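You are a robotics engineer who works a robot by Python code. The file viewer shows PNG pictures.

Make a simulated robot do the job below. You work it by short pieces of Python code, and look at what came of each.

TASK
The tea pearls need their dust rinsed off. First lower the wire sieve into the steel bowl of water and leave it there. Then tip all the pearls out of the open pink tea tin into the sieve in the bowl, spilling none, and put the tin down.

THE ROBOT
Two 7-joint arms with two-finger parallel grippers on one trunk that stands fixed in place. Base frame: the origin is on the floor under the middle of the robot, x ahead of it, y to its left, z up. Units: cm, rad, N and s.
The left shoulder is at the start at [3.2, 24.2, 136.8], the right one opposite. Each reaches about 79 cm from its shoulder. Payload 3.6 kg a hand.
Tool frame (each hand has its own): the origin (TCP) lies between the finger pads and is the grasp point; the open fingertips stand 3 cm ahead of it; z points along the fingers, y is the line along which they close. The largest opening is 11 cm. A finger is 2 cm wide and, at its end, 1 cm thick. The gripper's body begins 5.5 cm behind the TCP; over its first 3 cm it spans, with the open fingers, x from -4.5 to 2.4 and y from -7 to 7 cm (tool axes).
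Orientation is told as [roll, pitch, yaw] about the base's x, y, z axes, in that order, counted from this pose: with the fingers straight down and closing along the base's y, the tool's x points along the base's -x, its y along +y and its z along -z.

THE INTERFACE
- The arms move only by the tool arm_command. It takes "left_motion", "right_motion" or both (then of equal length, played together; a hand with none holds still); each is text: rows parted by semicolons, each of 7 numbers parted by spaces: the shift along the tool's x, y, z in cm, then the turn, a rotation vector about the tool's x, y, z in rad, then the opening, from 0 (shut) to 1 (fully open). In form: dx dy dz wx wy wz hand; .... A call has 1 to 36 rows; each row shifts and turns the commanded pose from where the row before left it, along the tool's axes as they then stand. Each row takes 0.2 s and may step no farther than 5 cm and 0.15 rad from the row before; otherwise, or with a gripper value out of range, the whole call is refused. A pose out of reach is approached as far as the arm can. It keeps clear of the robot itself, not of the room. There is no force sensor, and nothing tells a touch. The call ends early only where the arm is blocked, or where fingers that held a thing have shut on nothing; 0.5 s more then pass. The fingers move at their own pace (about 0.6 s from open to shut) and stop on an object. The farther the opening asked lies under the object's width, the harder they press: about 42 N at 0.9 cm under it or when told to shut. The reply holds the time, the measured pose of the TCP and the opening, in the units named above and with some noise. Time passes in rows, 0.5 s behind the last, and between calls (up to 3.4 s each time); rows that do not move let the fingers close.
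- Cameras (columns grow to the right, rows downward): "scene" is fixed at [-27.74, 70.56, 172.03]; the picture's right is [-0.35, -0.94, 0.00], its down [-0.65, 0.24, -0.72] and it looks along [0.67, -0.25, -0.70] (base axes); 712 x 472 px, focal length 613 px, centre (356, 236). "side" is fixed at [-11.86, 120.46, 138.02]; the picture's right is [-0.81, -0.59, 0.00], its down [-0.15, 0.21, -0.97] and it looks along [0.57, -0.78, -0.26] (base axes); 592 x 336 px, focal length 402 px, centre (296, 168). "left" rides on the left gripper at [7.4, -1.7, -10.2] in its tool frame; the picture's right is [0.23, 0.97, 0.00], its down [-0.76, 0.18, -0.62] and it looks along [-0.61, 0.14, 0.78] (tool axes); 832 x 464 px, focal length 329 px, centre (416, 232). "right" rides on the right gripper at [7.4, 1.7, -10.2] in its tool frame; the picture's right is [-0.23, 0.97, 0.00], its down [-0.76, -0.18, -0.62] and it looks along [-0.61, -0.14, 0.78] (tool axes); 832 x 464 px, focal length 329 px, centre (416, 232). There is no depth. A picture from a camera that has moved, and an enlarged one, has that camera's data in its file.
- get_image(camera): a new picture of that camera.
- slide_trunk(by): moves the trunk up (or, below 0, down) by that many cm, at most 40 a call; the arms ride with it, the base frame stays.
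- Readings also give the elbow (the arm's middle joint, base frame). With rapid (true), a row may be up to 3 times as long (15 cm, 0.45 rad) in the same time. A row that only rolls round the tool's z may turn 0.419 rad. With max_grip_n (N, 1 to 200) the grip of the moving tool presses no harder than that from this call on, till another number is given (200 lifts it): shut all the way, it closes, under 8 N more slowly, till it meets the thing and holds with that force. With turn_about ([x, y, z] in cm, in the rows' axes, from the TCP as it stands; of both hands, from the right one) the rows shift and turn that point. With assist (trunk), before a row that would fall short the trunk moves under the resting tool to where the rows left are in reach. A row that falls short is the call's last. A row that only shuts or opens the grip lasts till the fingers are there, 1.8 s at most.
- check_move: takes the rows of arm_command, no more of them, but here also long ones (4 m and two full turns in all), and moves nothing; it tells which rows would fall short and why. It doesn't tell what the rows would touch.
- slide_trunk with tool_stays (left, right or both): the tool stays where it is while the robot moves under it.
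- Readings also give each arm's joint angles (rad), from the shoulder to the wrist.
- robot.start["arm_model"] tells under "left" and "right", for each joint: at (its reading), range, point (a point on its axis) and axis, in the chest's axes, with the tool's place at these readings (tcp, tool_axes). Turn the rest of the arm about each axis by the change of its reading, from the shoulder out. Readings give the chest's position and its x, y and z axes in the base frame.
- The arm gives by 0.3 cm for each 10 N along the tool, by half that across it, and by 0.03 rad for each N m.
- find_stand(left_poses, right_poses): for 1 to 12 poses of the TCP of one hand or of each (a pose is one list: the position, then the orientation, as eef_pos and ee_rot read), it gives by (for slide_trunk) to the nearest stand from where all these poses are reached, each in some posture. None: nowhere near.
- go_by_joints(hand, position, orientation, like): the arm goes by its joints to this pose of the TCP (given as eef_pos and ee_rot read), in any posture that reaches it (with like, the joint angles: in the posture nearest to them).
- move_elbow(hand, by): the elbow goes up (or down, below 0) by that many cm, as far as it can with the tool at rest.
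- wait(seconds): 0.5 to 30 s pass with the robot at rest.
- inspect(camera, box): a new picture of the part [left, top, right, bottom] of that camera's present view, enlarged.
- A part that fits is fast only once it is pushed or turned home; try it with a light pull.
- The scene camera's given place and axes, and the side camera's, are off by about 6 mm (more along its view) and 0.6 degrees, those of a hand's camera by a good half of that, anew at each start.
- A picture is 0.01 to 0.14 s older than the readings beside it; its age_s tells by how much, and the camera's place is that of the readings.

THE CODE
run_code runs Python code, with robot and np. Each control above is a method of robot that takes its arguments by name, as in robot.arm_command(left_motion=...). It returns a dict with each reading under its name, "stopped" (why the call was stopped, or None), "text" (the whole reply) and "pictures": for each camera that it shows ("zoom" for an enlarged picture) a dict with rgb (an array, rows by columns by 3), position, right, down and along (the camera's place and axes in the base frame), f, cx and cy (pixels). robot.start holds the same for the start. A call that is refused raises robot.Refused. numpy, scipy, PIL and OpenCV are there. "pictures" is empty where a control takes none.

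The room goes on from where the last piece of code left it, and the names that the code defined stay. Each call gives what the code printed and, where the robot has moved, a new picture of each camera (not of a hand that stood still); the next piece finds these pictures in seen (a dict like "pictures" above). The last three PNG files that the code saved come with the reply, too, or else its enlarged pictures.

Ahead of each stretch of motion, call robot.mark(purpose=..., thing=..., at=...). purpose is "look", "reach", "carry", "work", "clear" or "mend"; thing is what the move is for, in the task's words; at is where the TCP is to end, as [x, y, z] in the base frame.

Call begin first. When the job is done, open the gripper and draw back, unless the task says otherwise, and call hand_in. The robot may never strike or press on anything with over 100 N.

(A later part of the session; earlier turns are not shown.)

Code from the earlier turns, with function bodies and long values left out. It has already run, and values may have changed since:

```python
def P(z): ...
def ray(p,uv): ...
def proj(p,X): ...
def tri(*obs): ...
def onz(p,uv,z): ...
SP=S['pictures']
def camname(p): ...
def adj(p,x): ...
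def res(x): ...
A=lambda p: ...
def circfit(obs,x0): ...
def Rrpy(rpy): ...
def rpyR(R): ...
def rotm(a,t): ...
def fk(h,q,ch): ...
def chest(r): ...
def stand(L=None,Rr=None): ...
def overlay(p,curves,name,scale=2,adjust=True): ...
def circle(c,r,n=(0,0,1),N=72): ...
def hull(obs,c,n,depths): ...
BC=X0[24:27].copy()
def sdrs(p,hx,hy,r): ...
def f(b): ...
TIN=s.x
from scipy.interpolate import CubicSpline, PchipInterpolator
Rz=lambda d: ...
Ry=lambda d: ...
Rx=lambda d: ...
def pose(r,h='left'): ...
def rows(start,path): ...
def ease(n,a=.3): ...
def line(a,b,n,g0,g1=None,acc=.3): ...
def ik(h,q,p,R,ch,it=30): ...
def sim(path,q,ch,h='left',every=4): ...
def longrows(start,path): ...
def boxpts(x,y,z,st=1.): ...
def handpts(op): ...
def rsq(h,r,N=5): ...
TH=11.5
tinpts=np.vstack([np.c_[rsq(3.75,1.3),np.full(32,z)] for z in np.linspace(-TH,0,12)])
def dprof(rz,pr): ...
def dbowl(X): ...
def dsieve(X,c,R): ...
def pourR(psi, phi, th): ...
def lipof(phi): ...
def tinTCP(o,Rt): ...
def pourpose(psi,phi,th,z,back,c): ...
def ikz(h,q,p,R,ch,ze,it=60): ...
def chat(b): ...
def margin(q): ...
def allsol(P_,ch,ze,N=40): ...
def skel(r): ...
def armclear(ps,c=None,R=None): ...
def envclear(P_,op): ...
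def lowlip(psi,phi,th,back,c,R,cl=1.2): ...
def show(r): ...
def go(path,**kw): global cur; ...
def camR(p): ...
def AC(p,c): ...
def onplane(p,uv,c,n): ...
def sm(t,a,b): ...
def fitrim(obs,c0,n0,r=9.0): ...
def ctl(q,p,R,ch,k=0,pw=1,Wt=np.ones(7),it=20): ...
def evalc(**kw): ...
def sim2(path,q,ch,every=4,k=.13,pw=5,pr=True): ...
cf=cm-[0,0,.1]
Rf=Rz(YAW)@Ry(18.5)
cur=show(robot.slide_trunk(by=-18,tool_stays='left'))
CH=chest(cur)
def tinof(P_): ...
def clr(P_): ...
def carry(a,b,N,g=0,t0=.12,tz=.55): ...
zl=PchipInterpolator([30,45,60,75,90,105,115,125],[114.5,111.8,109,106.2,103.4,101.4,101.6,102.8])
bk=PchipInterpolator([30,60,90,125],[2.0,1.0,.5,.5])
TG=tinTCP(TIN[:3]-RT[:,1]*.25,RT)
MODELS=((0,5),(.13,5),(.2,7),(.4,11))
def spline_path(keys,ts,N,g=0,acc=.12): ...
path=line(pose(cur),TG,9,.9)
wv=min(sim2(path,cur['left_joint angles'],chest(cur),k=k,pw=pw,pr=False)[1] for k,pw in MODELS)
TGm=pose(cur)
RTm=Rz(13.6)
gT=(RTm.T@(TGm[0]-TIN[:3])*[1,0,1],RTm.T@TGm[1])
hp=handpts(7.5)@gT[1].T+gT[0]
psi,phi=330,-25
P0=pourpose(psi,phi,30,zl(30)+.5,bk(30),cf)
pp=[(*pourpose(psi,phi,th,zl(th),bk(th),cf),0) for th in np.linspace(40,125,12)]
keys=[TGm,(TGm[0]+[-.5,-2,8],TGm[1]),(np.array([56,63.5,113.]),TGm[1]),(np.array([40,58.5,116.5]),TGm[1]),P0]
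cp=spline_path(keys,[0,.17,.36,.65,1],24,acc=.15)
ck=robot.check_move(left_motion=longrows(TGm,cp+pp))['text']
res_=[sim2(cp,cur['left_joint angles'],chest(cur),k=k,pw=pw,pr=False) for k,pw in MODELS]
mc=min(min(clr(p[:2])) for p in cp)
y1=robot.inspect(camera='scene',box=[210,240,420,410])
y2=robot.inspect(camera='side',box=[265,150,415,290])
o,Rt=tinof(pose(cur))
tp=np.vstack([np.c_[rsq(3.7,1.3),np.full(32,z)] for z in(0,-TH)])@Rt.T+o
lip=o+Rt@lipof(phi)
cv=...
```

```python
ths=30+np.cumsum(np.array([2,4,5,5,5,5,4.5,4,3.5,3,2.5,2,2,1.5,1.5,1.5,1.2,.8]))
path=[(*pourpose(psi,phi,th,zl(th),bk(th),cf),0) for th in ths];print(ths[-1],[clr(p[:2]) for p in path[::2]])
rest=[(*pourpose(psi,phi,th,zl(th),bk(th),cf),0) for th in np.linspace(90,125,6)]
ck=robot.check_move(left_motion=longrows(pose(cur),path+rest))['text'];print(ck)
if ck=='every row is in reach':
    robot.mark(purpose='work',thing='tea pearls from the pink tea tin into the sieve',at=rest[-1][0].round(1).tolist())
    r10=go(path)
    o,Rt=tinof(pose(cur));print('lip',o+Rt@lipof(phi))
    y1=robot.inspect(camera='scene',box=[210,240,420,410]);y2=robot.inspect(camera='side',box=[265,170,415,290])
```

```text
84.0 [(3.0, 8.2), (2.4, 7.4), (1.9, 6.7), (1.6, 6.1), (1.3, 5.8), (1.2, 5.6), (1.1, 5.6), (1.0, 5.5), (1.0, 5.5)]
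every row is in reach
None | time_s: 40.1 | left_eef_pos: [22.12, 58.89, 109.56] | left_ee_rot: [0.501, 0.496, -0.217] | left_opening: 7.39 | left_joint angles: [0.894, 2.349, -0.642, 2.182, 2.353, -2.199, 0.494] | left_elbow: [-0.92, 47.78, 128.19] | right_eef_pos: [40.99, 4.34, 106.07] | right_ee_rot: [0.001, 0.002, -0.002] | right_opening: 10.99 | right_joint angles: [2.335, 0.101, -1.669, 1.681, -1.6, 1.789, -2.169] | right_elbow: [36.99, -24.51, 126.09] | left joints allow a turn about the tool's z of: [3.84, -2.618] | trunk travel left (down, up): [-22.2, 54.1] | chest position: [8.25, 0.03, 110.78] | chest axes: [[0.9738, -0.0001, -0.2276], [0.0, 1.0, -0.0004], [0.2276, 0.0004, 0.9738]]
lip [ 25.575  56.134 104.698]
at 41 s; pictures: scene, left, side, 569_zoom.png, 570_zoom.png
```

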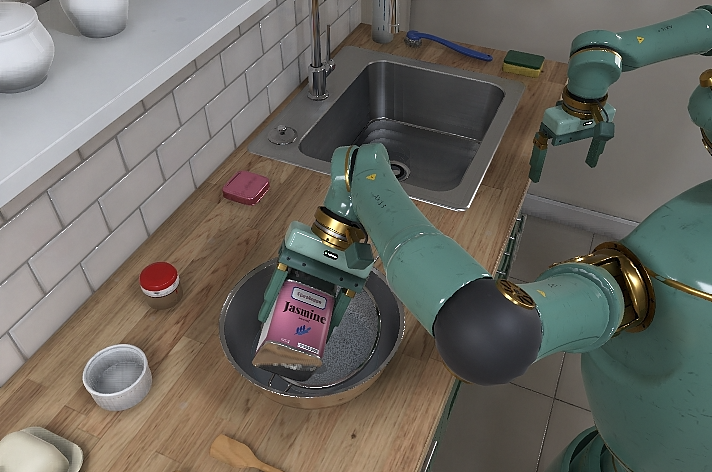

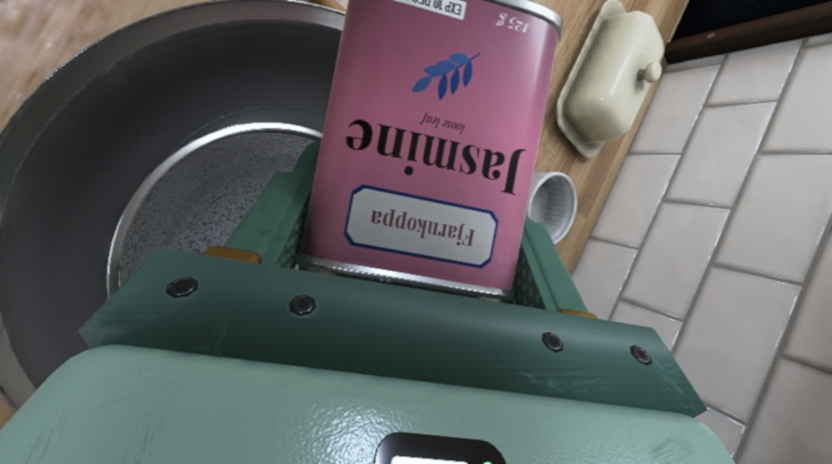

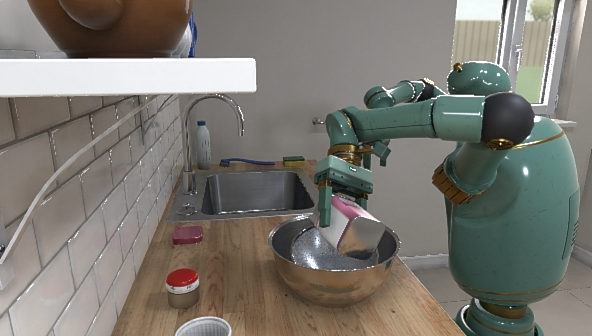

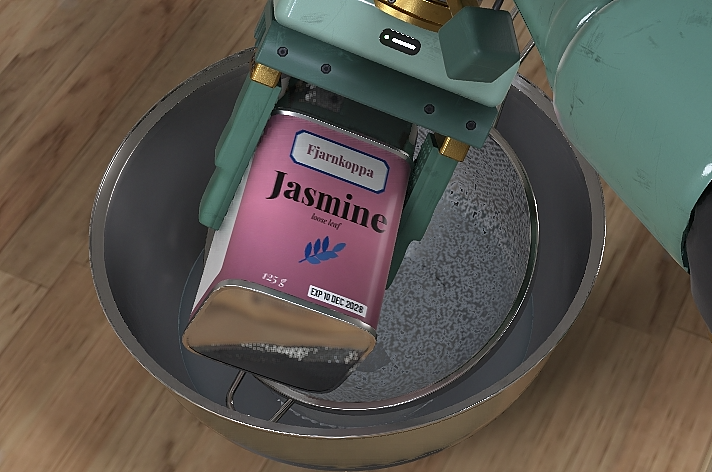

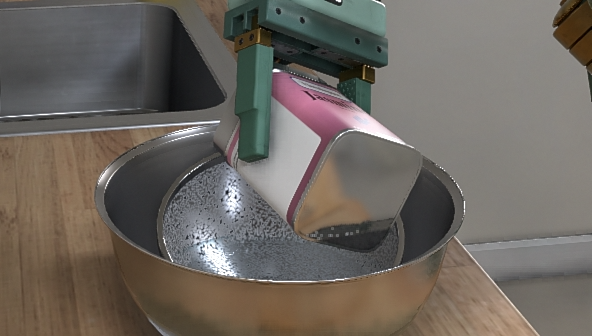

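```python
zl=PchipInterpolator([30,45,60,75,84,90,97,105,115,125],[114.5,111.8,109,106.2,104.55,103.3,101.7,100.9,101.5,102.8])
ths=np.linspace(85,108,24)
path=[(*pourpose(psi,phi,th,zl(th),bk(th),cf),0) for th in ths];c_=[clr(p[:2]) for p in path];print(c_[::2])
if np.min(c_)>=.85:
    r11=go(path)
    o,Rt=tinof(pose(cur));print('lip',o+Rt@lipof(phi))
    y1=robot.inspect(camera='scene',box=[210,240,420,410]);y2=robot.inspect(camera='side',box=[265,170,415,290])
```

```text
[(1.0, 5.5), (1.0, 5.5), (1.0, 5.4), (1.0, 4.8), (1.0, 4.2), (1.0, 3.6), (1.1, 3.1), (1.2, 2.7), (1.2, 2.3), (1.3, 2.0), (1.5, 1.8), (1.8, 1.7)]
None | time_s: 46.7 | left_eef_pos: [24.21, 57.62, 107.02] | left_ee_rot: [0.685, 0.882, -0.101] | left_opening: 7.39 | left_joint angles: [0.349, 2.377, -0.469, 2.215, 2.354, -2.272, 0.724] | left_elbow: [10.18, 46.86, 132.34] | right_eef_pos: [40.99, 4.34, 106.07] | right_ee_rot: [0.001, 0.002, -0.002] | right_opening: 10.99 | right_joint angles: [2.332, 0.101, -1.67, 1.681, -1.6, 1.785, -2.168] | right_elbow: [37.23, -24.13, 126.08] | left joints allow a turn about the tool's z of: [4.014, -2.443] | trunk travel left (down, up): [-22.2, 54.1] | chest position: [8.15, 0.06, 110.95] | chest axes: [[0.974, -0.0001, -0.2263], [0.0, 1.0, -0.0004], [0.2263, 0.0004, 0.974]]
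lip [ 25.654  55.989 100.822]
at 48 s; pictures: scene, left, side, 573_zoom.png, 574_zoom.png
```

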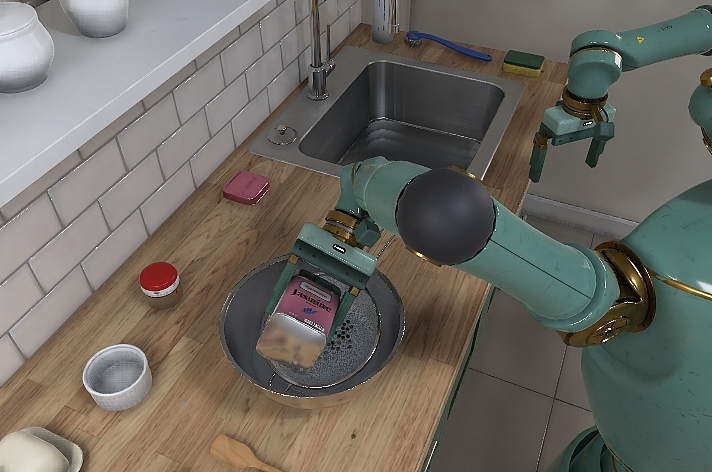

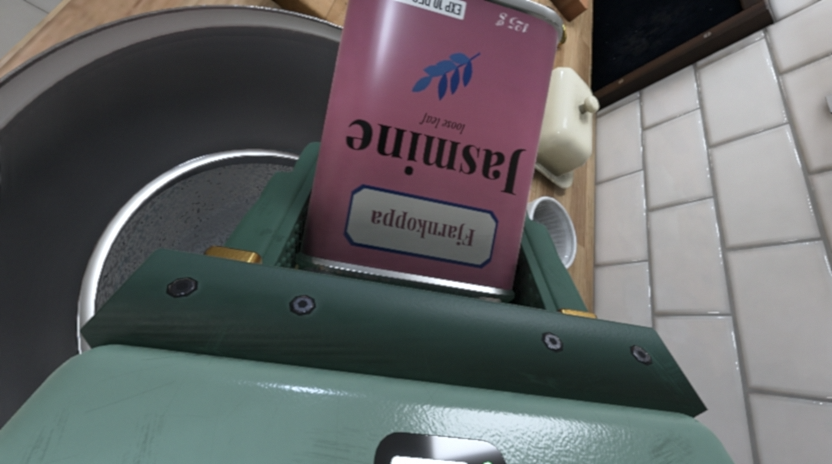

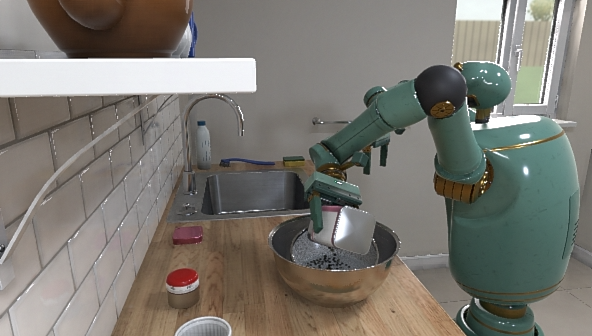

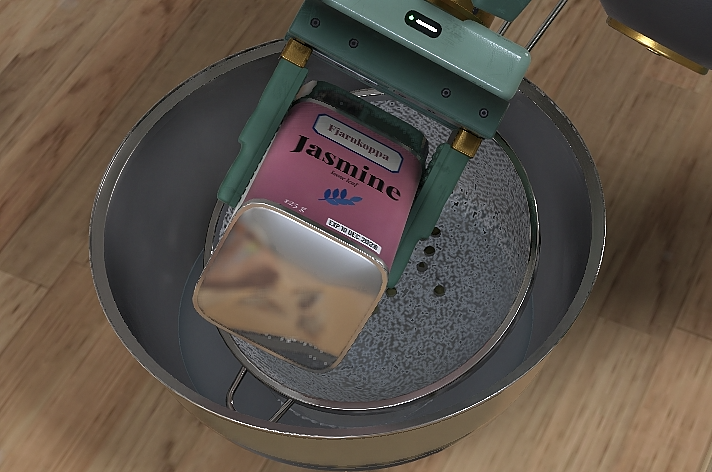

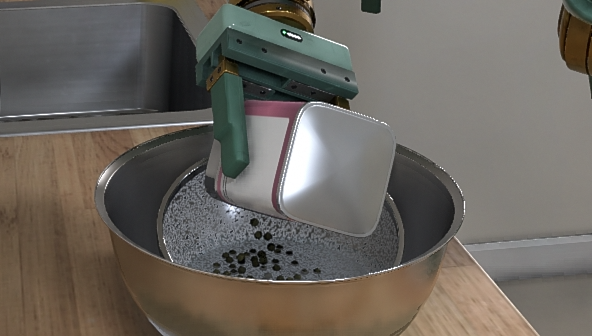

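```python
zl=PchipInterpolator([30,45,60,75,84,90,97,105,115,125,135],[114.5,111.8,109,106.2,104.55,103.3,101.7,100.9,101.5,102.8,105.2])
bk=PchipInterpolator([30,60,90,108,120,135],[2.0,1.0,.5,.5,1.0,1.0])
ths=108+np.cumsum(np.r_[np.full(10,.6),np.full(10,.8),np.full(5,1.2),np.full(4,1.5),1.0])
path=[(*pourpose(psi,phi,th,zl(th),bk(th),cf),0) for th in ths];c_=[clr(p[:2]) for p in path];print(ths[-1],c_[1::2])
ck=robot.check_move(left_motion=rows(pose(cur),path))['text'];print(ck)
res_=[sim2(path,cur['left_joint angles'],chest(cur),k=k,pw=pw,pr=False) for k,pw in MODELS];print(res_)
if np.min(c_)>=1.2 and ck=='every row is in reach' and min(r[1] for r in res_)>2:
    r12=go(path)
    o,Rt=tinof(pose(cur));print('lip',o+Rt@lipof(phi))
    y1=robot.inspect(camera='scene',box=[210,240,420,410]);y2=robot.inspect(camera='side',box=[265,170,415,290])
```

```text
135.0 [(2.2, 1.6), (2.4, 1.6), (2.7, 1.6), (2.9, 1.6), (3.2, 1.6), (3.6, 1.6), (4.0, 1.6), (4.5, 1.7), (5.0, 1.7), (5.4, 1.8), (6.2, 1.7), (6.4, 1.6), (6.7, 1.6), (7.0, 1.3), (7.3, 1.1)]
every row is in reach
[(array([-0.038,  2.566, -0.342,  2.146,  2.608, -2.577,  0.881]), np.float64(2.5), np.float64(8.007438925129951e-05)), (array([-0.038,  2.566, -0.342,  2.146,  2.608, -2.577,  0.881]), np.float64(2.5), np.float64(7.872334219547208e-05)), (array([-0.038,  2.566, -0.342,  2.146,  2.608, -2.577,  0.881]), np.float64(2.5), np.float64(7.327875715878615e-05)), (array([-0.037,  2.564, -0.341,  2.146,  2.612, -2.582,  0.885]), np.float64(2.5), np.float64(7.206940228103309e-05))]
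at 52 s; pictures: scene, side
```

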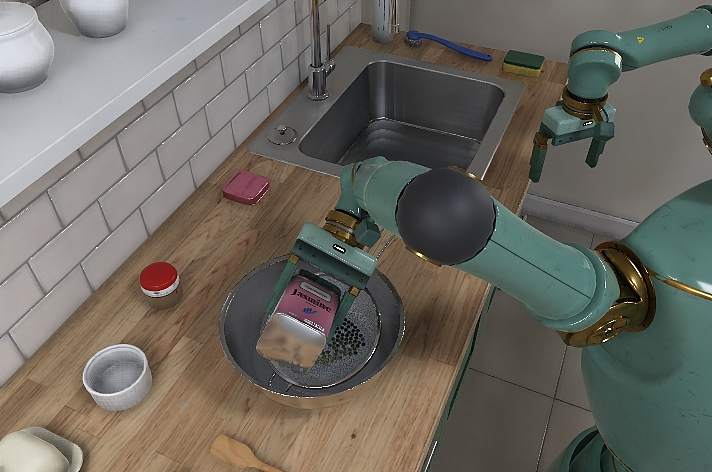

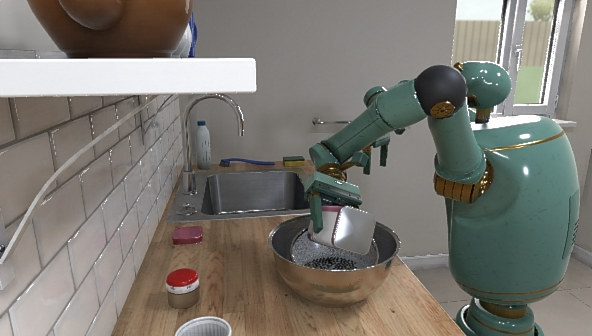

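```python
y1=robot.inspect(camera='scene',box=[210,240,420,410]);y2=robot.inspect(camera='side',box=[265,170,415,290])
```

```text
at 57 s; pictures: 578_zoom.png, 579_zoom.png
```

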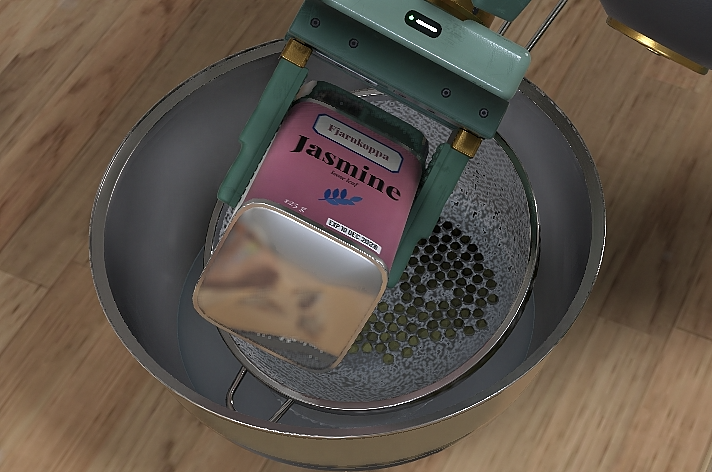

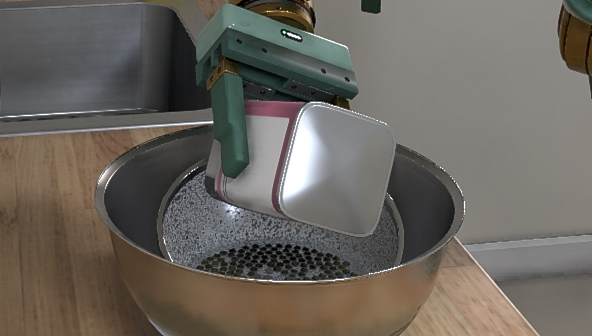

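```python
ths=108+np.cumsum(np.r_[np.full(5,.8),np.full(6,1.0),np.full(7,1.5),1.0,.5])
path=[(*pourpose(psi,phi,th,zl(th),bk(th),cf),0) for th in ths];c_=[clr(p[:2]) for p in path];print(ths[-1],np.min(c_))
if np.min(c_)>=1.2:
    robot.mark(purpose='work',thing='tea pearls from the pink tea tin into the sieve',at=path[-1][0].round(1).tolist())
    r12=go(path)
    o,Rt=tinof(pose(cur));print('lip',o+Rt@lipof(phi))
    y1=robot.inspect(camera='scene',box=[210,240,420,410]);y2=robot.inspect(camera='side',box=[265,170,415,290])
```

```text
130.0 1.6
None | time_s: 61.6 | left_eef_pos: [25.87, 56.69, 110.42] | left_ee_rot: [1.148, 1.211, 0.31] | left_opening: 7.39 | left_joint angles: [-0.007, 2.562, -0.368, 2.162, 2.51, -2.428, 0.796] | left_elbow: [18.57, 42.14, 134.6] | right_eef_pos: [40.98, 4.36, 106.08] | right_ee_rot: [0.001, 0.002, -0.002] | right_opening: 10.99 | right_joint angles: [2.332, 0.101, -1.67, 1.682, -1.6, 1.785, -2.168] | right_elbow: [37.23, -24.13, 126.08] | left joints allow a turn about the tool's z of: [4.014, -2.094] | trunk travel left (down, up): [-22.2, 54.1] | chest position: [8.13, 0.08, 110.99] | chest axes: [[0.9742, -0.0001, -0.2258], [0.0, 1.0, -0.0006], [0.2258, 0.0006, 0.9742]]
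lip [ 25.106  56.325 103.905]
at 63 s; pictures: scene, left, side, 581_zoom.png, 582_zoom.png
```

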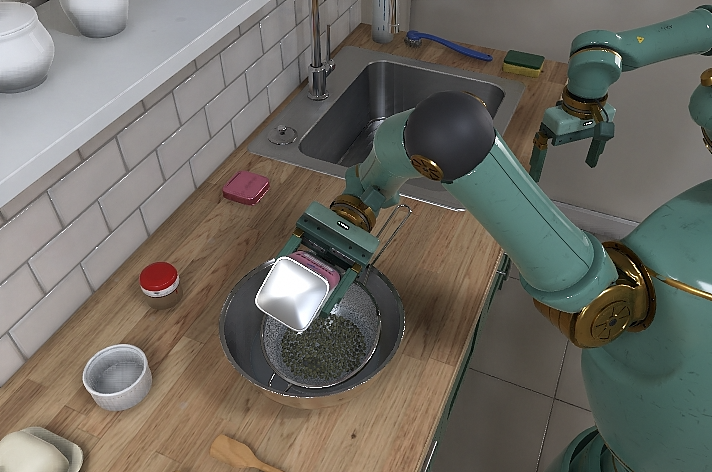

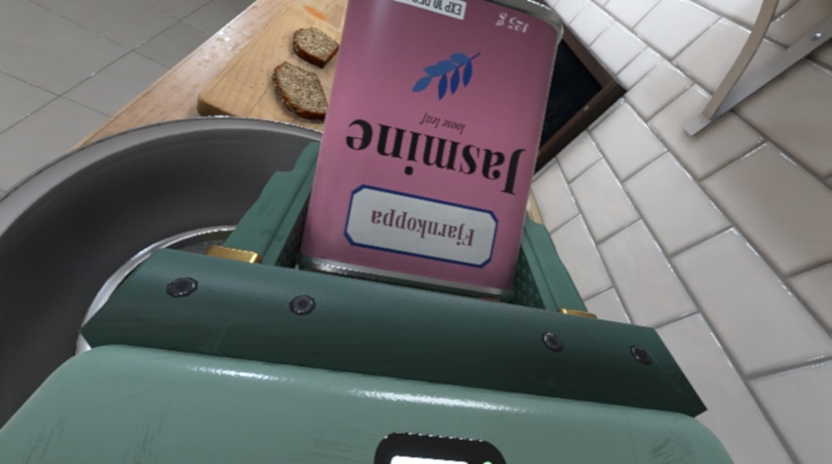

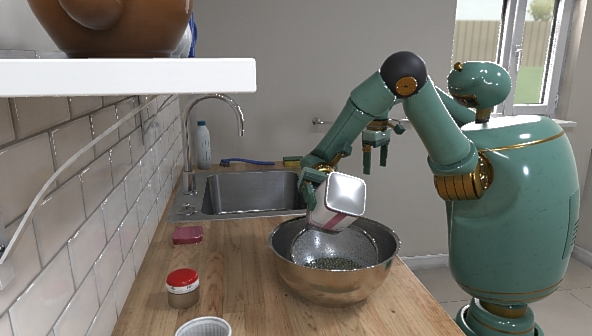

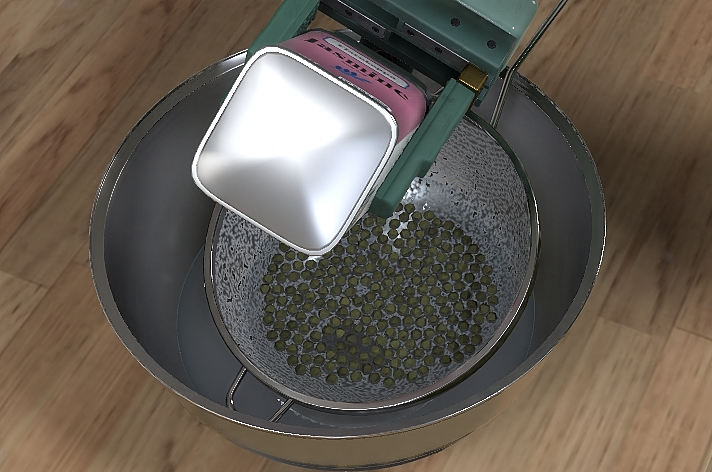

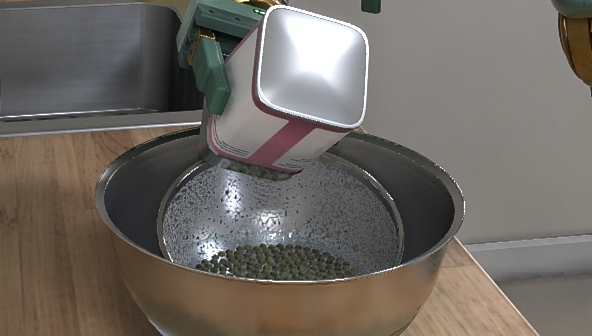

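```python
C0=pose(cur)
RL=Rz(348)@Ry(-16)@Rz(-348)@Rz(24)
LOOK=(np.array([30,61.5,115.]),RL@gT[1])
keys=[C0,pourpose(psi,phi,105,104,.5,cf),pourpose(psi,-32,70,110,-.5,cf),pourpose(psi,-42,28,116.5,-3,cf),LOOK]
pA=spline_path(keys,[0,.17,.41,.7,1],25,acc=.2)
print([clr(p[:2]) for p in pA[::2]])
PLo=TIN[:3]+[-1.5,-2.5,0];PL=tinTCP(PLo,Rz(22))
keysB=[LOOK,(np.array([43,60,116.]),PL[1]),(np.array([55.5,64,112.]),PL[1]),(PL[0]+[-.1,-.6,5],PL[1]),PL]
pB=spline_path(keysB,[0,.27,.55,.8,1],26,acc=.22)
print([clr(p[:2]) for p in pB[::2]],envclear(PL,9.9))
print(robot.check_move(left_motion=rows(C0,pA))['text'])
for k,pw in MODELS+((.1,3),(.2,3)):
    q,w1,e1=sim2(pA,cur['left_joint angles'],chest(cur),k=k,pw=pw,pr=False);q2,w2,e2=sim2(pB,q,chest(cur),k=k,pw=pw,pr=False);print(k,q.round(2),w1,round(e1,3),'|',q2.round(2),w2,round(e2,3))
o,Rt=tinof(LOOK);v=Rt.T@(SP['scene']['position']-o);print('view elev',np.degrees(np.arcsin(v[2]/np.linalg.norm(v))),'az',np.degrees(np.arctan2(v[1],v[0])))
y2=robot.inspect(camera='side',box=[285,205,385,280])
```

```text
[(6.8, 1.8), (6.5, 3.2), (4.3, 4.4), (2.9, 6.3), (3.2, 7.4), (4.1, 8.5), (5.7, 9.8), (6.5, 11.0), (7.0, 11.1), (7.5, 10.5), (6.1, 8.4), (4.8, 7.4), (4.4, 7.3)]
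[(4.5, 7.6), (4.6, 9.4), (4.8, 9.8), (5.0, 9.9), (6.1, 9.5), (9.5, 8.2), (13.2, 7.1), (15.4, 6.6), (17.5, 5.1), (18.8, 4.3), (19.1, 4.8), (19.2, 5.6), (19.3, 4.8)] {'timer': 3.4, 'wall': 5.0, 'counter': 4.6, 'bowl': 4.7}
every row is in reach
0 [ 2.2   2.29 -1.22  2.13  1.92 -1.34  0.69] 3.2 0.0 | [ 1.57  1.43 -1.31  1.2   1.57 -0.81  0.44] 1.2 0.0
0.13 [ 2.23  2.29 -1.23  2.13  1.92 -1.37  0.7 ] 3.2 0.0 | [ 1.57  1.43 -1.32  1.2   1.57 -0.81  0.44] 1.2 0.0
0.2 [ 2.26  2.28 -1.24  2.13  1.92 -1.4   0.7 ] 3.2 0.0 | [ 1.63  1.43 -1.38  1.2   1.57 -0.8   0.44] 1.4 0.0
0.4 [ 2.29  2.27 -1.25  2.13  1.92 -1.42  0.71] 3.2 0.0 | [ 1.67  1.44 -1.44  1.2   1.58 -0.79  0.44] 1.5 0.0
0.1 [ 2.19  2.3  -1.21  2.13  1.92 -1.33  0.68] 3.2 0.0 | [ 1.47  1.43 -1.19  1.2   1.55 -0.83  0.44] 0.9 0.0
0.2 [ 2.18  2.3  -1.21  2.13  1.92 -1.33  0.68] 3.2 0.0 | [ 1.4   1.42 -1.11  1.2   1.55 -0.84  0.43] 0.7 0.0
view elev 58.36336403845627 az 149.13486902241138
at 63 s; pictures: scene, side, 585_zoom.png
```

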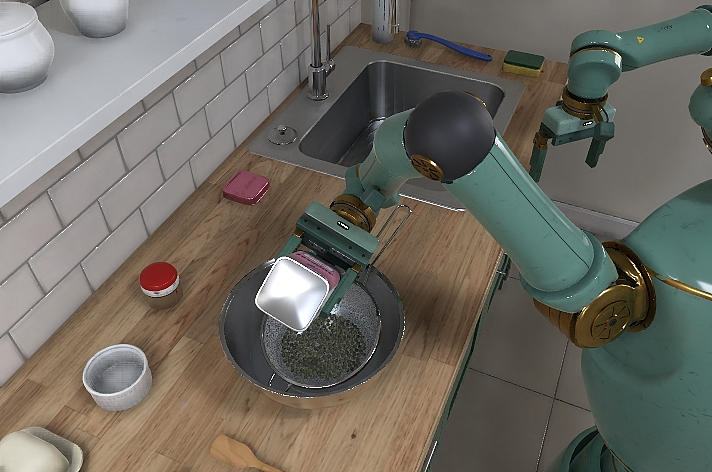

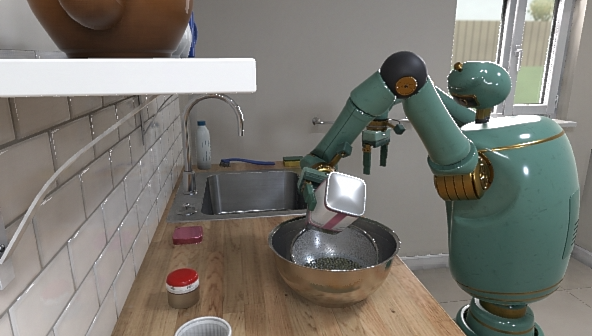

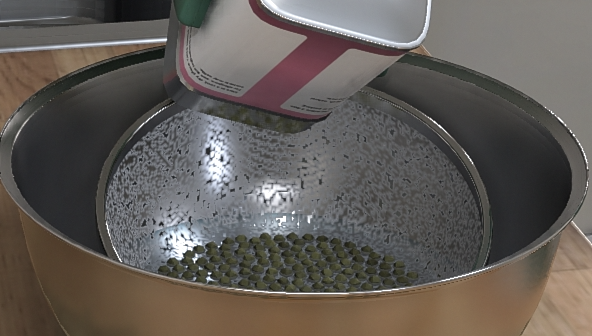

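```python
def shelfclr(P_,ps):
    o,Rt=tinof(P_);X=np.vstack([hp,tinpts])@Rt.T+o
    d=np.hypot(np.maximum((106-X[:,:2].sum(1))/1.414,0),np.maximum(134.5-X[:,2],0)).min()
    return d
def full(path,q,k,pw):
    wc=99;em=0;ez=999;sh=99
    for p,R,g in path:
        q,e,ps=ctl(q,p,R,CH,k=k,pw=pw);em=max(em,e);wc=min(wc,armclear(ps,cf,Rf).min());ez=min(ez,ps[3][2]);sh=min(sh,shelfclr((p,R),ps))
    return q,float(wc),round(float(em),3),round(float(ez)),round(float(sh),1)
def mkA(LOOK):
    keys=[C0,pourpose(psi,phi,105,104.5,.5,cf),pourpose(psi,-32,70,112,-1.5,cf),pourpose(psi,-42,28,119.5,-6,cf),LOOK]
    return spline_path(keys,[0,.17,.41,.7,1],25,acc=.2)
for lp in ([34,60,119],[40,60,120],[44,60,120],[44,58,122],[48,60,120]):
    LOOK=(np.array(lp,float),RL@gT[1]);pA=mkA(LOOK)
    o,Rt=tinof(LOOK);v=Rt.T@(SP['scene']['position']-o)
    qa=[full(pA,cur['left_joint angles'],k,pw) for k,pw in((0,5),(.4,11),(.1,3))]
    print(lp,'elev %.0f'%np.degrees(np.arcsin(v[2]/np.linalg.norm(v))),[a[1:] for a in qa],qa[1][0].round(2))
    for yw,dxy in((14,(-.3,-3)),(22,(-.3,-3)),(22,(1,-3.3))):
        PL=tinTCP(TIN[:3]+[*dxy,0],Rz(yw))
        pB=spline_path([LOOK,(np.array([57.5,64.5,113.]),PL[1]),(PL[0]+[-.1,-.6,5],PL[1]),PL],[0,.48,.78,1],22,acc=.22)
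        rb=[full(pB,a[0],k,pw) for a,(k,pw) in zip(qa,((0,5),(.4,11),(.1,3)))]
        print('    ',yw,dxy,[b[1:] for b in rb],rb[1][0].round(2))
```

```text
[34, 60, 119] elev 54 [(3.2, 0.0, 109, 11.8), (3.2, 0.0, 108, 11.8), (3.2, 0.0, 109, 11.8)] [ 2.05  2.13 -1.07  2.08  1.89 -1.36  0.85]
     14 (-0.3, -3) [(0.6, 0.0, 109, 3.2), (0.9, 0.0, 109, 3.2), (0.4, 0.0, 109, 3.2)] [ 1.55  1.39 -1.26  1.08  1.8  -0.82  0.1 ]
     22 (-0.3, -3) [(0.5, 0.0, 109, 4.1), (0.8, 0.0, 109, 4.1), (0.3, 0.0, 109, 4.1)] [ 1.53  1.39 -1.25  1.16  1.55 -0.83  0.44]
     22 (1, -3.3) [(0.3, 0.0, 109, 4.1), (0.6, 0.0, 109, 4.1), (0.0, 0.0, 108, 4.1)] [ 1.53  1.35 -1.23  1.12  1.54 -0.85  0.44]
[40, 60, 120] elev 51 [(3.2, 0.0, 112, 9.4), (3.2, 0.0, 111, 9.4), (3.2, 0.0, 112, 9.4)] [ 1.9   1.97 -1.02  1.99  1.77 -1.3   0.93]
     14 (-0.3, -3) [(0.2, 0.0, 108, 3.1), (0.5, 0.0, 109, 3.1), (0.0, 0.0, 108, 3.1)] [ 1.45  1.38 -1.13  1.08  1.78 -0.84  0.11]
     22 (-0.3, -3) [(0.2, 0.0, 108, 4.0), (0.5, 0.0, 109, 4.0), (0.0, 0.0, 108, 4.0)] [ 1.44  1.39 -1.13  1.16  1.53 -0.85  0.44]
     22 (1, -3.3) [(-0.1, 0.0, 108, 4.1), (0.2, 0.0, 108, 4.1), (-0.4, 0.0, 108, 4.1)] [ 1.45  1.34 -1.12  1.12  1.52 -0.87  0.44]
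[44, 60, 120] elev 50 [(3.2, 0.0, 113, 8.9), (3.2, 0.0, 112, 8.9), (3.2, 0.0, 113, 8.9)] [ 1.81  1.86 -0.98  1.92  1.69 -1.27  0.96]
     14 (-0.3, -3) [(0.0, 0.0, 108, 3.1), (0.3, 0.0, 109, 3.1), (-0.2, 0.0, 108, 3.1)] [ 1.41  1.38 -1.07  1.08  1.77 -0.86  0.11]
     22 (-0.3, -3) [(0.0, 0.0, 108, 3.9), (0.3, 0.0, 109, 3.9), (-0.2, 0.0, 108, 3.9)] [ 1.41  1.38 -1.09  1.16  1.52 -0.86  0.44]
     22 (1, -3.3) [(-0.3, 0.0, 108, 4.1), (0.0, 0.0, 108, 4.1), (-0.5, 0.0, 107, 4.1)] [ 1.42  1.33 -1.07  1.12  1.51 -0.88  0.43]
[44, 58, 122] elev 48 [(3.2, 0.0, 113, 7.3), (3.2, 0.0, 113, 7.3), (3.2, 0.0, 114, 7.3)] [ 1.73  1.83 -0.84  1.95  1.72 -1.36  1.05]
     14 (-0.3, -3) [(-0.5, 0.0, 107, 3.0), (-0.2, 0.0, 108, 3.0), (-0.7, 0.0, 107, 3.0)] [ 1.31  1.36 -0.93  1.08  1.74 -0.89  0.12]
     22 (-0.3, -3) [(-0.5, 0.0, 107, 3.9), (-0.2, 0.0, 108, 3.9), (-0.7, 0.0, 107, 3.9)] [ 1.3   1.37 -0.95  1.16  1.5  -0.89  0.44]
     22 (1, -3.3) [(-0.9, 0.0, 107, 4.0), (-0.5, 0.0, 107, 4.0), (-1.1, 0.0, 107, 4.0)] [ 1.32  1.32 -0.93  1.12  1.48 -0.91  0.43]
[48, 60, 120] elev 48 [(3.2, 0.0, 113, 7.6), (3.2, 0.0, 113, 7.6), (3.2, 0.0, 113, 7.6)] [ 1.72  1.74 -0.92  1.84  1.62 -1.27  0.99]
     14 (-0.3, -3) [(-0.2, 0.0, 108, 3.1), (0.1, 0.0, 108, 3.1), (-0.4, 0.0, 108, 3.1)] [ 1.36  1.37 -1.01  1.08  1.75 -0.87  0.12]
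     22 (-0.3, -3) [(-0.2, 0.0, 108, 3.8), (0.2, 0.0, 108, 3.8), (-0.4, 0.0, 108, 3.8)] [ 1.37  1.38 -1.03  1.16  1.52 -0.87  0.44]
     22 (1, -3.3) [(-0.5, 0.0, 107, 4.0), (-0.2, 0.0, 108, 4.0), (-0.8, 0.0, 107, 4.0)] [ 1.38  1.33 -1.02  1.12  1.5  -0.89  0.43]
at 63 s; pictures: none, as the robot has not moved
```

```python
RL=Rz(348)@Ry(-18)@Rz(-348)@Rz(24)
LOOK=(np.array([33,60,117.5]),RL@gT[1])
pA=spline_path([C0,pourpose(psi,phi,105,104.5,.5,cf),pourpose(psi,-32,70,111.5,-1.5,cf),pourpose(psi,-42,28,118.3,-5.5,cf),LOOK],[0,.17,.41,.7,1],25,acc=.2)
o,Rt=tinof(LOOK);v=Rt.T@(SP['scene']['position']-o);print('elev',np.degrees(np.arcsin(v[2]/np.linalg.norm(v))))
qa=[full(pA,cur['left_joint angles'],k,pw) for k,pw in((0,5),(.4,11),(.1,3),(.6,7))];print(qa)
sim2(pA,cur['left_joint angles'],CH,every=6)
mc=np.min([clr(p[:2]) for p in pA]);ck=robot.check_move(left_motion=rows(C0,pA))['text'];print(mc,ck)
if mc>1.5 and ck=='every row is in reach' and min(a[1] for a in qa)>2.5 and min(a[3] for a in qa)>101:
    robot.mark(purpose='carry',thing='pink tea tin',at=LOOK[0].round(1).tolist())
    r13=go(pA)
    o,Rt=tinof(pose(cur));u=proj(A(SP['scene']),o);print(u)
    y1=robot.inspect(camera='scene',box=[int(u[0]-60),int(u[1]-45),int(u[0]+60),int(u[1]+45)])
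```

```text
elev 57.56758085257097
[(array([ 2.09 ,  2.208, -1.143,  2.129,  1.864, -1.274,  0.8  ]), 3.2, 0.0, 107, 13.4), (array([ 2.156,  2.191, -1.17 ,  2.129,  1.864, -1.33 ,  0.816]), 3.2, 0.0, 106, 13.4), (array([ 2.079,  2.211, -1.139,  2.129,  1.865, -1.264,  0.798]), 3.2, 0.0, 107, 13.4), (array([ 2.18 ,  2.185, -1.18 ,  2.129,  1.864, -1.35 ,  0.822]), 3.2, 0.0, 106, 13.4)]
0 [ 25.8  56.8 110.4] q [ 0.01  2.55 -0.37  2.16  2.51 -2.43  0.79] elb [ 18.  42. 135.] wr [ 38.  43. 114.] [16.8  3.2] err 0.000
6 [ 23.4  58.  111.5] q [ 0.68  2.37 -0.5   2.17  2.43 -2.33  0.63] elb [  3.  47. 131.] wr [ 31.  46. 124.] [16.9 15. ] err 0.000
12 [ 23.2  57.4 116.4] q [ 1.26  2.34 -0.55  2.09  2.47 -2.14  0.54] elb [ -6.  48. 123.] wr [ 21.  49. 133.] [17.  21.3] err 0.000
18 [ 26.8  56.6 117.5] q [ 1.76  2.26 -0.77  2.14  2.28 -1.77  0.7 ] elb [ -8.  49. 113.] wr [ 15.  51. 131.] [15.1 16.6] err 0.000
24 [ 33.   60.  117.5] q [ 2.11  2.2  -1.15  2.13  1.86 -1.29  0.81] elb [ -6.  51. 107.] wr [ 16.  55. 125.] [12.2 10. ] err 0.000
1.8 every row is in reach
None | time_s: 68.0 | left_eef_pos: [32.89, 60.02, 117.63] | left_ee_rot: [-0.437, -1.127, 0.786] | left_opening: 7.39 | left_joint angles: [2.077, 2.215, -1.133, 2.128, 1.876, -1.265, 0.785] | left_elbow: [-6.14, 50.88, 106.97] | right_eef_pos: [40.98, 4.35, 106.08] | right_ee_rot: [0.001, 0.002, -0.002] | right_opening: 10.99 | right_joint angles: [2.334, 0.101, -1.669, 1.681, -1.6, 1.787, -2.168] | right_elbow: [37.23, -24.13, 126.08] | left joints allow a turn about the tool's z of: [3.84, -2.618] | trunk travel left (down, up): [-22.2, 54.1] | chest position: [8.16, 0.07, 110.92] | chest axes: [[0.974, -0.0001, -0.2266], [0.0, 1.0, -0.0005], [0.2266, 0.0005, 0.974]]
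[259.959 194.192]
at 68 s; pictures: scene, left, side, 589_zoom.png
```

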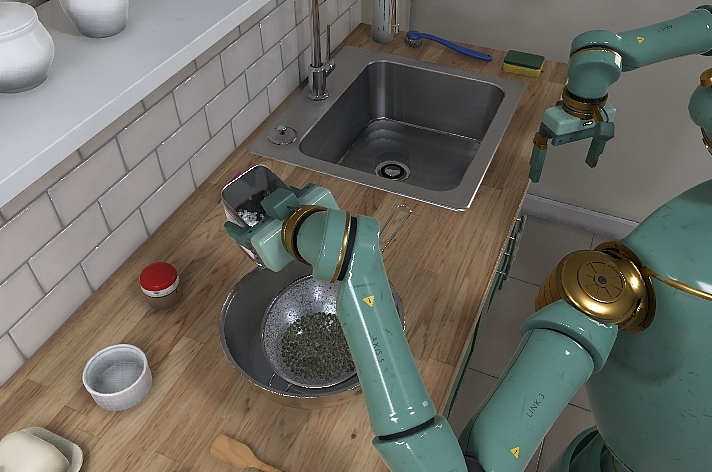

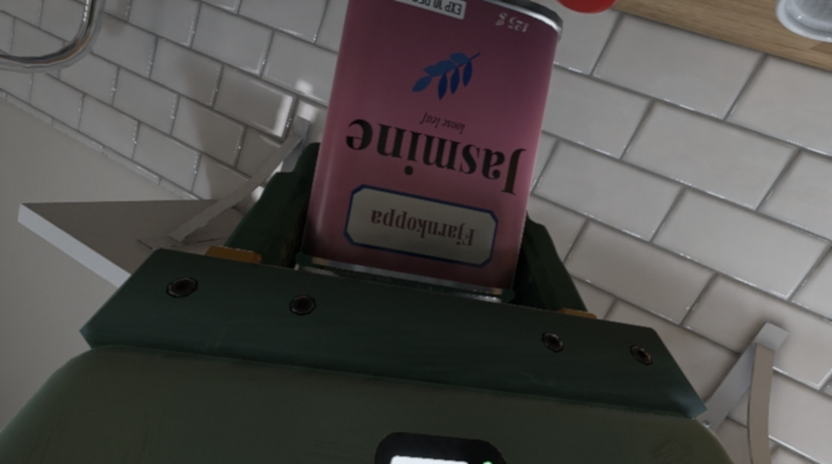

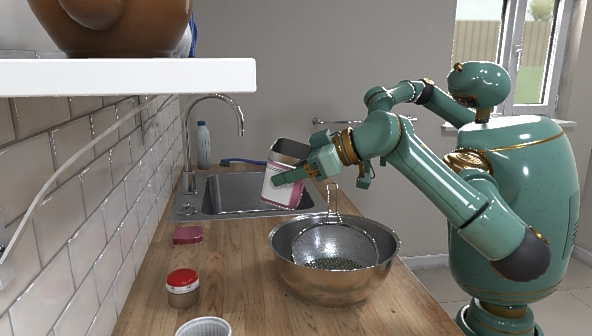

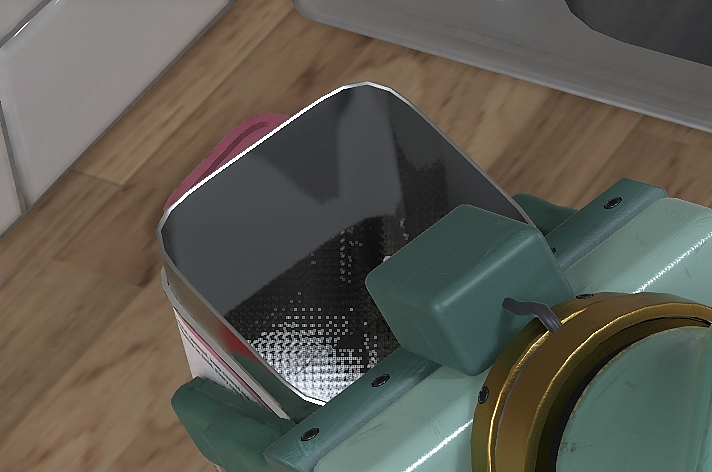

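```python
o,Rt=tinof(pose(cur));tp=np.vstack([np.c_[rsq(3.65,1.3),np.full(32,z)] for z in(0,-11.0)])@Rt.T+o+[.1,0,.4]
pic=dict(P(y1));pic['rgb']=(255*(pic['rgb']/255.)**.6).astype(np.uint8)
overlay(pic,[(tp,(255,0,0))],'o1.png')
L0=pose(cur);q0=np.array(cur['left_joint angles'])
for ze in (115,119,123,127,131):
    q0,e,ps=ikz('left',q0,*L0,CH,ze);print(ze,q0.round(2),round(e,4))
    for yw,dxy in((14,(-.5,-2.5)),(20,(-.5,-2.5))):
        PL=tinTCP(TIN[:3]+[*dxy,0],Rz(yw))
        pB=spline_path([L0,(np.array([55.5,65,112.]),PL[1]),(PL[0]+[-.1,-.4,5],PL[1]),PL],[0,.5,.78,1],24,acc=.22)
        rb=[full(pB,q0,k,pw) for k,pw in((0,5),(.4,11),(.1,3))]
        print('    ',yw,dxy,[b[1:] for b in rb],rb[1][0].round(2))
```

```text
115 [ 1.65  2.37 -1.02  2.12  1.93 -0.86  0.64] 0.0001
     14 (-0.5, -2.5) [(-2.1, 0.0, 106, 4.7), (-1.7, 0.0, 106, 4.7), (-1.7, 0.0, 106, 4.7)] [ 1.09  1.31 -0.59  1.06  1.66 -0.98  0.11]
     20 (-0.5, -2.5) [(-2.7, 0.0, 105, 5.3), (-2.2, 0.0, 105, 5.3), (-2.1, 0.0, 106, 5.3)] [ 1.03  1.3  -0.51  1.13  1.48 -1.    0.33]
119 [ 1.48  2.45 -1.    2.12  1.99 -0.67  0.54] 0.0
     14 (-0.5, -2.5) [(3.9, 0.0, 115, 4.7), (-4.6, 0.0, 102, 4.7), (-4.6, 0.0, 102, 4.7)] [ 0.92  1.15 -0.12  1.06  1.47 -1.19  0.11]
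     20 (-0.5, -2.5) [(4.2, 0.0, 116, 5.3), (4.1, 0.0, 116, 5.3), (4.1, 0.0, 116, 5.3)] [-0.54  1.87  0.4   1.13  2.01 -0.48  0.2 ]
123 [ 1.32  2.53 -1.    2.12  2.12 -0.49  0.38] 0.0
     14 (-0.5, -2.5) [(4.1, 0.0, 116, 4.7), (4.0, 0.0, 115, 4.7), (3.9, 0.0, 115, 4.7)] [-0.6   1.86  0.47  1.06  2.3  -0.53 -0.16]
     20 (-0.5, -2.5) [(4.4, 0.0, 118, 5.3), (4.3, 0.0, 117, 5.3), (4.2, 0.0, 117, 5.3)] [-0.51  1.9   0.32  1.13  2.08 -0.45  0.16]
127 [ 1.17  2.57 -1.01  2.13  2.41 -0.33  0.07] 0.0801
     14 (-0.5, -2.5) [(4.2, 0.0, 116, 4.7), (4.0, 0.0, 116, 4.7), (4.0, 0.0, 116, 4.7)] [-0.58  1.87  0.43  1.06  2.34 -0.52 -0.18]
     20 (-0.5, -2.5) [(4.6, 0.0, 118, 5.3), (4.4, 0.0, 117, 5.3), (4.3, 0.0, 117, 5.3)] [-0.49  1.93  0.25  1.13  2.14 -0.42  0.12]
131 [ 1.01  2.57 -1.05  2.14  2.86 -0.22 -0.76] 0.3927
     14 (-0.5, -2.5) [(4.2, 0.0, 117, 4.7), (4.1, 0.0, 116, 4.7), (4.0, 0.0, 116, 4.7)] [-0.58  1.87  0.43  1.06  2.34 -0.51 -0.18]
     20 (-0.5, -2.5) [(4.6, 0.0, 118, 5.3), (4.4, 0.0, 117, 5.3), (4.3, 0.0, 117, 5.3)] [-0.49  1.93  0.25  1.13  2.15 -0.42  0.11]
at 68 s; pictures: o1.png
```

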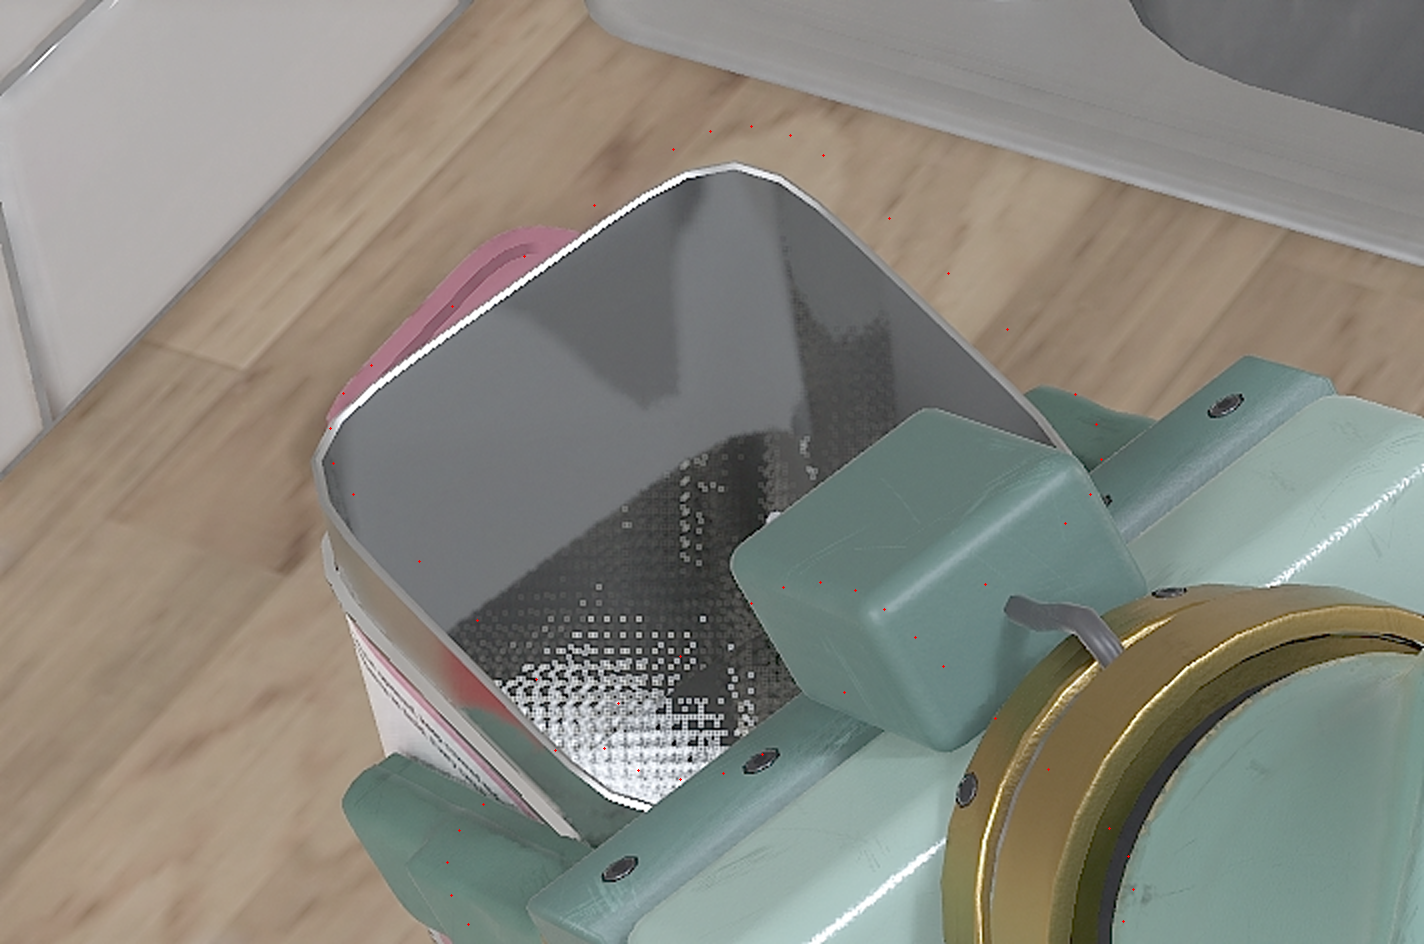

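```python
PL=tinTCP(TIN[:3]+[-.5,-2.5,0],Rz(20));print(PL[0],TGm[0])
robot.mark(purpose='carry',thing='pink tea tin',at=PL[0].round(1).tolist())
cur=show(robot.move_elbow(hand='left',by=16))
L0=pose(cur);q0=np.array(cur['left_joint angles']);CH=chest(cur)
pB=spline_path([L0,(np.array([55.5,63.8,112.]),PL[1]),(PL[0]+[-.1,-.6,5],PL[1]),PL],[0,.46,.74,1],25,acc=.25)
rb=[full(pB,q0,k,pw) for k,pw in((0,5),(.4,11),(.1,3),(.2,7),(.15,3))];print(rb)
mc=np.min([clr(p[:2]) for p in pB]);ck=robot.check_move(left_motion=rows(L0,pB))['text'];print(mc,ck,envclear(PL,9.9))
if mc>2.5 and ck=='every row is in reach' and min(a[1] for a in rb)>3:
    r14=go(pB)
    print(armclear(fk('left',cur['left_joint angles'],chest(cur))[2],cf,Rf))
    y2=robot.inspect(camera='side',box=[110,190,290,310])
```

```text
[59.245 70.008 98.35 ] [59.77 72.38 98.35]
None | time_s: 69.4 | left_eef_pos: [32.88, 60.04, 117.62] | left_ee_rot: [-0.445, -1.123, 0.798] | left_opening: 7.39 | left_joint angles: [1.328, 2.529, -0.997, 2.124, 2.115, -0.499, 0.389] | left_elbow: [-10.45, 44.01, 122.93] | right_eef_pos: [40.99, 4.31, 106.06] | right_ee_rot: [0.001, 0.002, -0.002] | right_opening: 10.99 | right_joint angles: [2.334, 0.099, -1.669, 1.681, -1.6, 1.787, -2.169] | right_elbow: [37.32, -24.48, 126.23] | trunk travel left (down, up): [-22.2, 54.1] | chest position: [8.21, -0.01, 110.75] | chest axes: [[0.9739, -0.0001, -0.2272], [0.0001, 1.0, -0.0001], [0.2272, 0.0001, 0.9739]]
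[(array([-0.473,  1.931,  0.241,  1.131,  2.148, -0.42 ,  0.116]), 4.4, 0.0, 117, 5.9), (array([-0.501,  1.899,  0.323,  1.131,  2.067, -0.458,  0.165]), 4.2, 0.0, 117, 5.9), (array([-0.512,  1.889,  0.351,  1.131,  2.044, -0.47 ,  0.179]), 4.2, 0.0, 116, 5.9), (array([-0.501,  1.898,  0.324,  1.131,  2.066, -0.458,  0.166]), 4.2, 0.0, 117, 5.9), (array([-0.527,  1.877,  0.386,  1.131,  2.017, -0.485,  0.194]), 4.1, 0.0, 116, 5.9)]
5.1 every row is in reach {'timer': 3.5, 'wall': 4.2, 'counter': 4.6, 'bowl': 5.3}
None | time_s: 74.7 | left_eef_pos: [59.48, 70.14, 98.43] | left_ee_rot: [-0.002, -0.911, 0.357] | left_opening: 7.39 | left_joint angles: [-0.518, 1.892, 0.351, 1.133, 2.026, -0.456, 0.194] | left_elbow: [19.56, 53.54, 116.12] | right_eef_pos: [40.98, 4.35, 106.08] | right_ee_rot: [0.001, 0.002, -0.002] | right_opening: 10.99 | right_joint angles: [2.332, 0.101, -1.67, 1.681, -1.6, 1.785, -2.168] | right_elbow: [37.29, -24.52, 126.38] | left joints allow a turn about the tool's z of: [3.316, -3.316] | trunk travel left (down, up): [-22.2, 54.1] | chest position: [8.05, 0.1, 110.9] | chest axes: [[0.9741, -0.0001, -0.2263], [0.0, 1.0, -0.0004], [0.2263, 0.0004, 0.9741]]
[6.2 4.2]
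at 75 s; pictures: scene, left, side, 594_zoom.png
```

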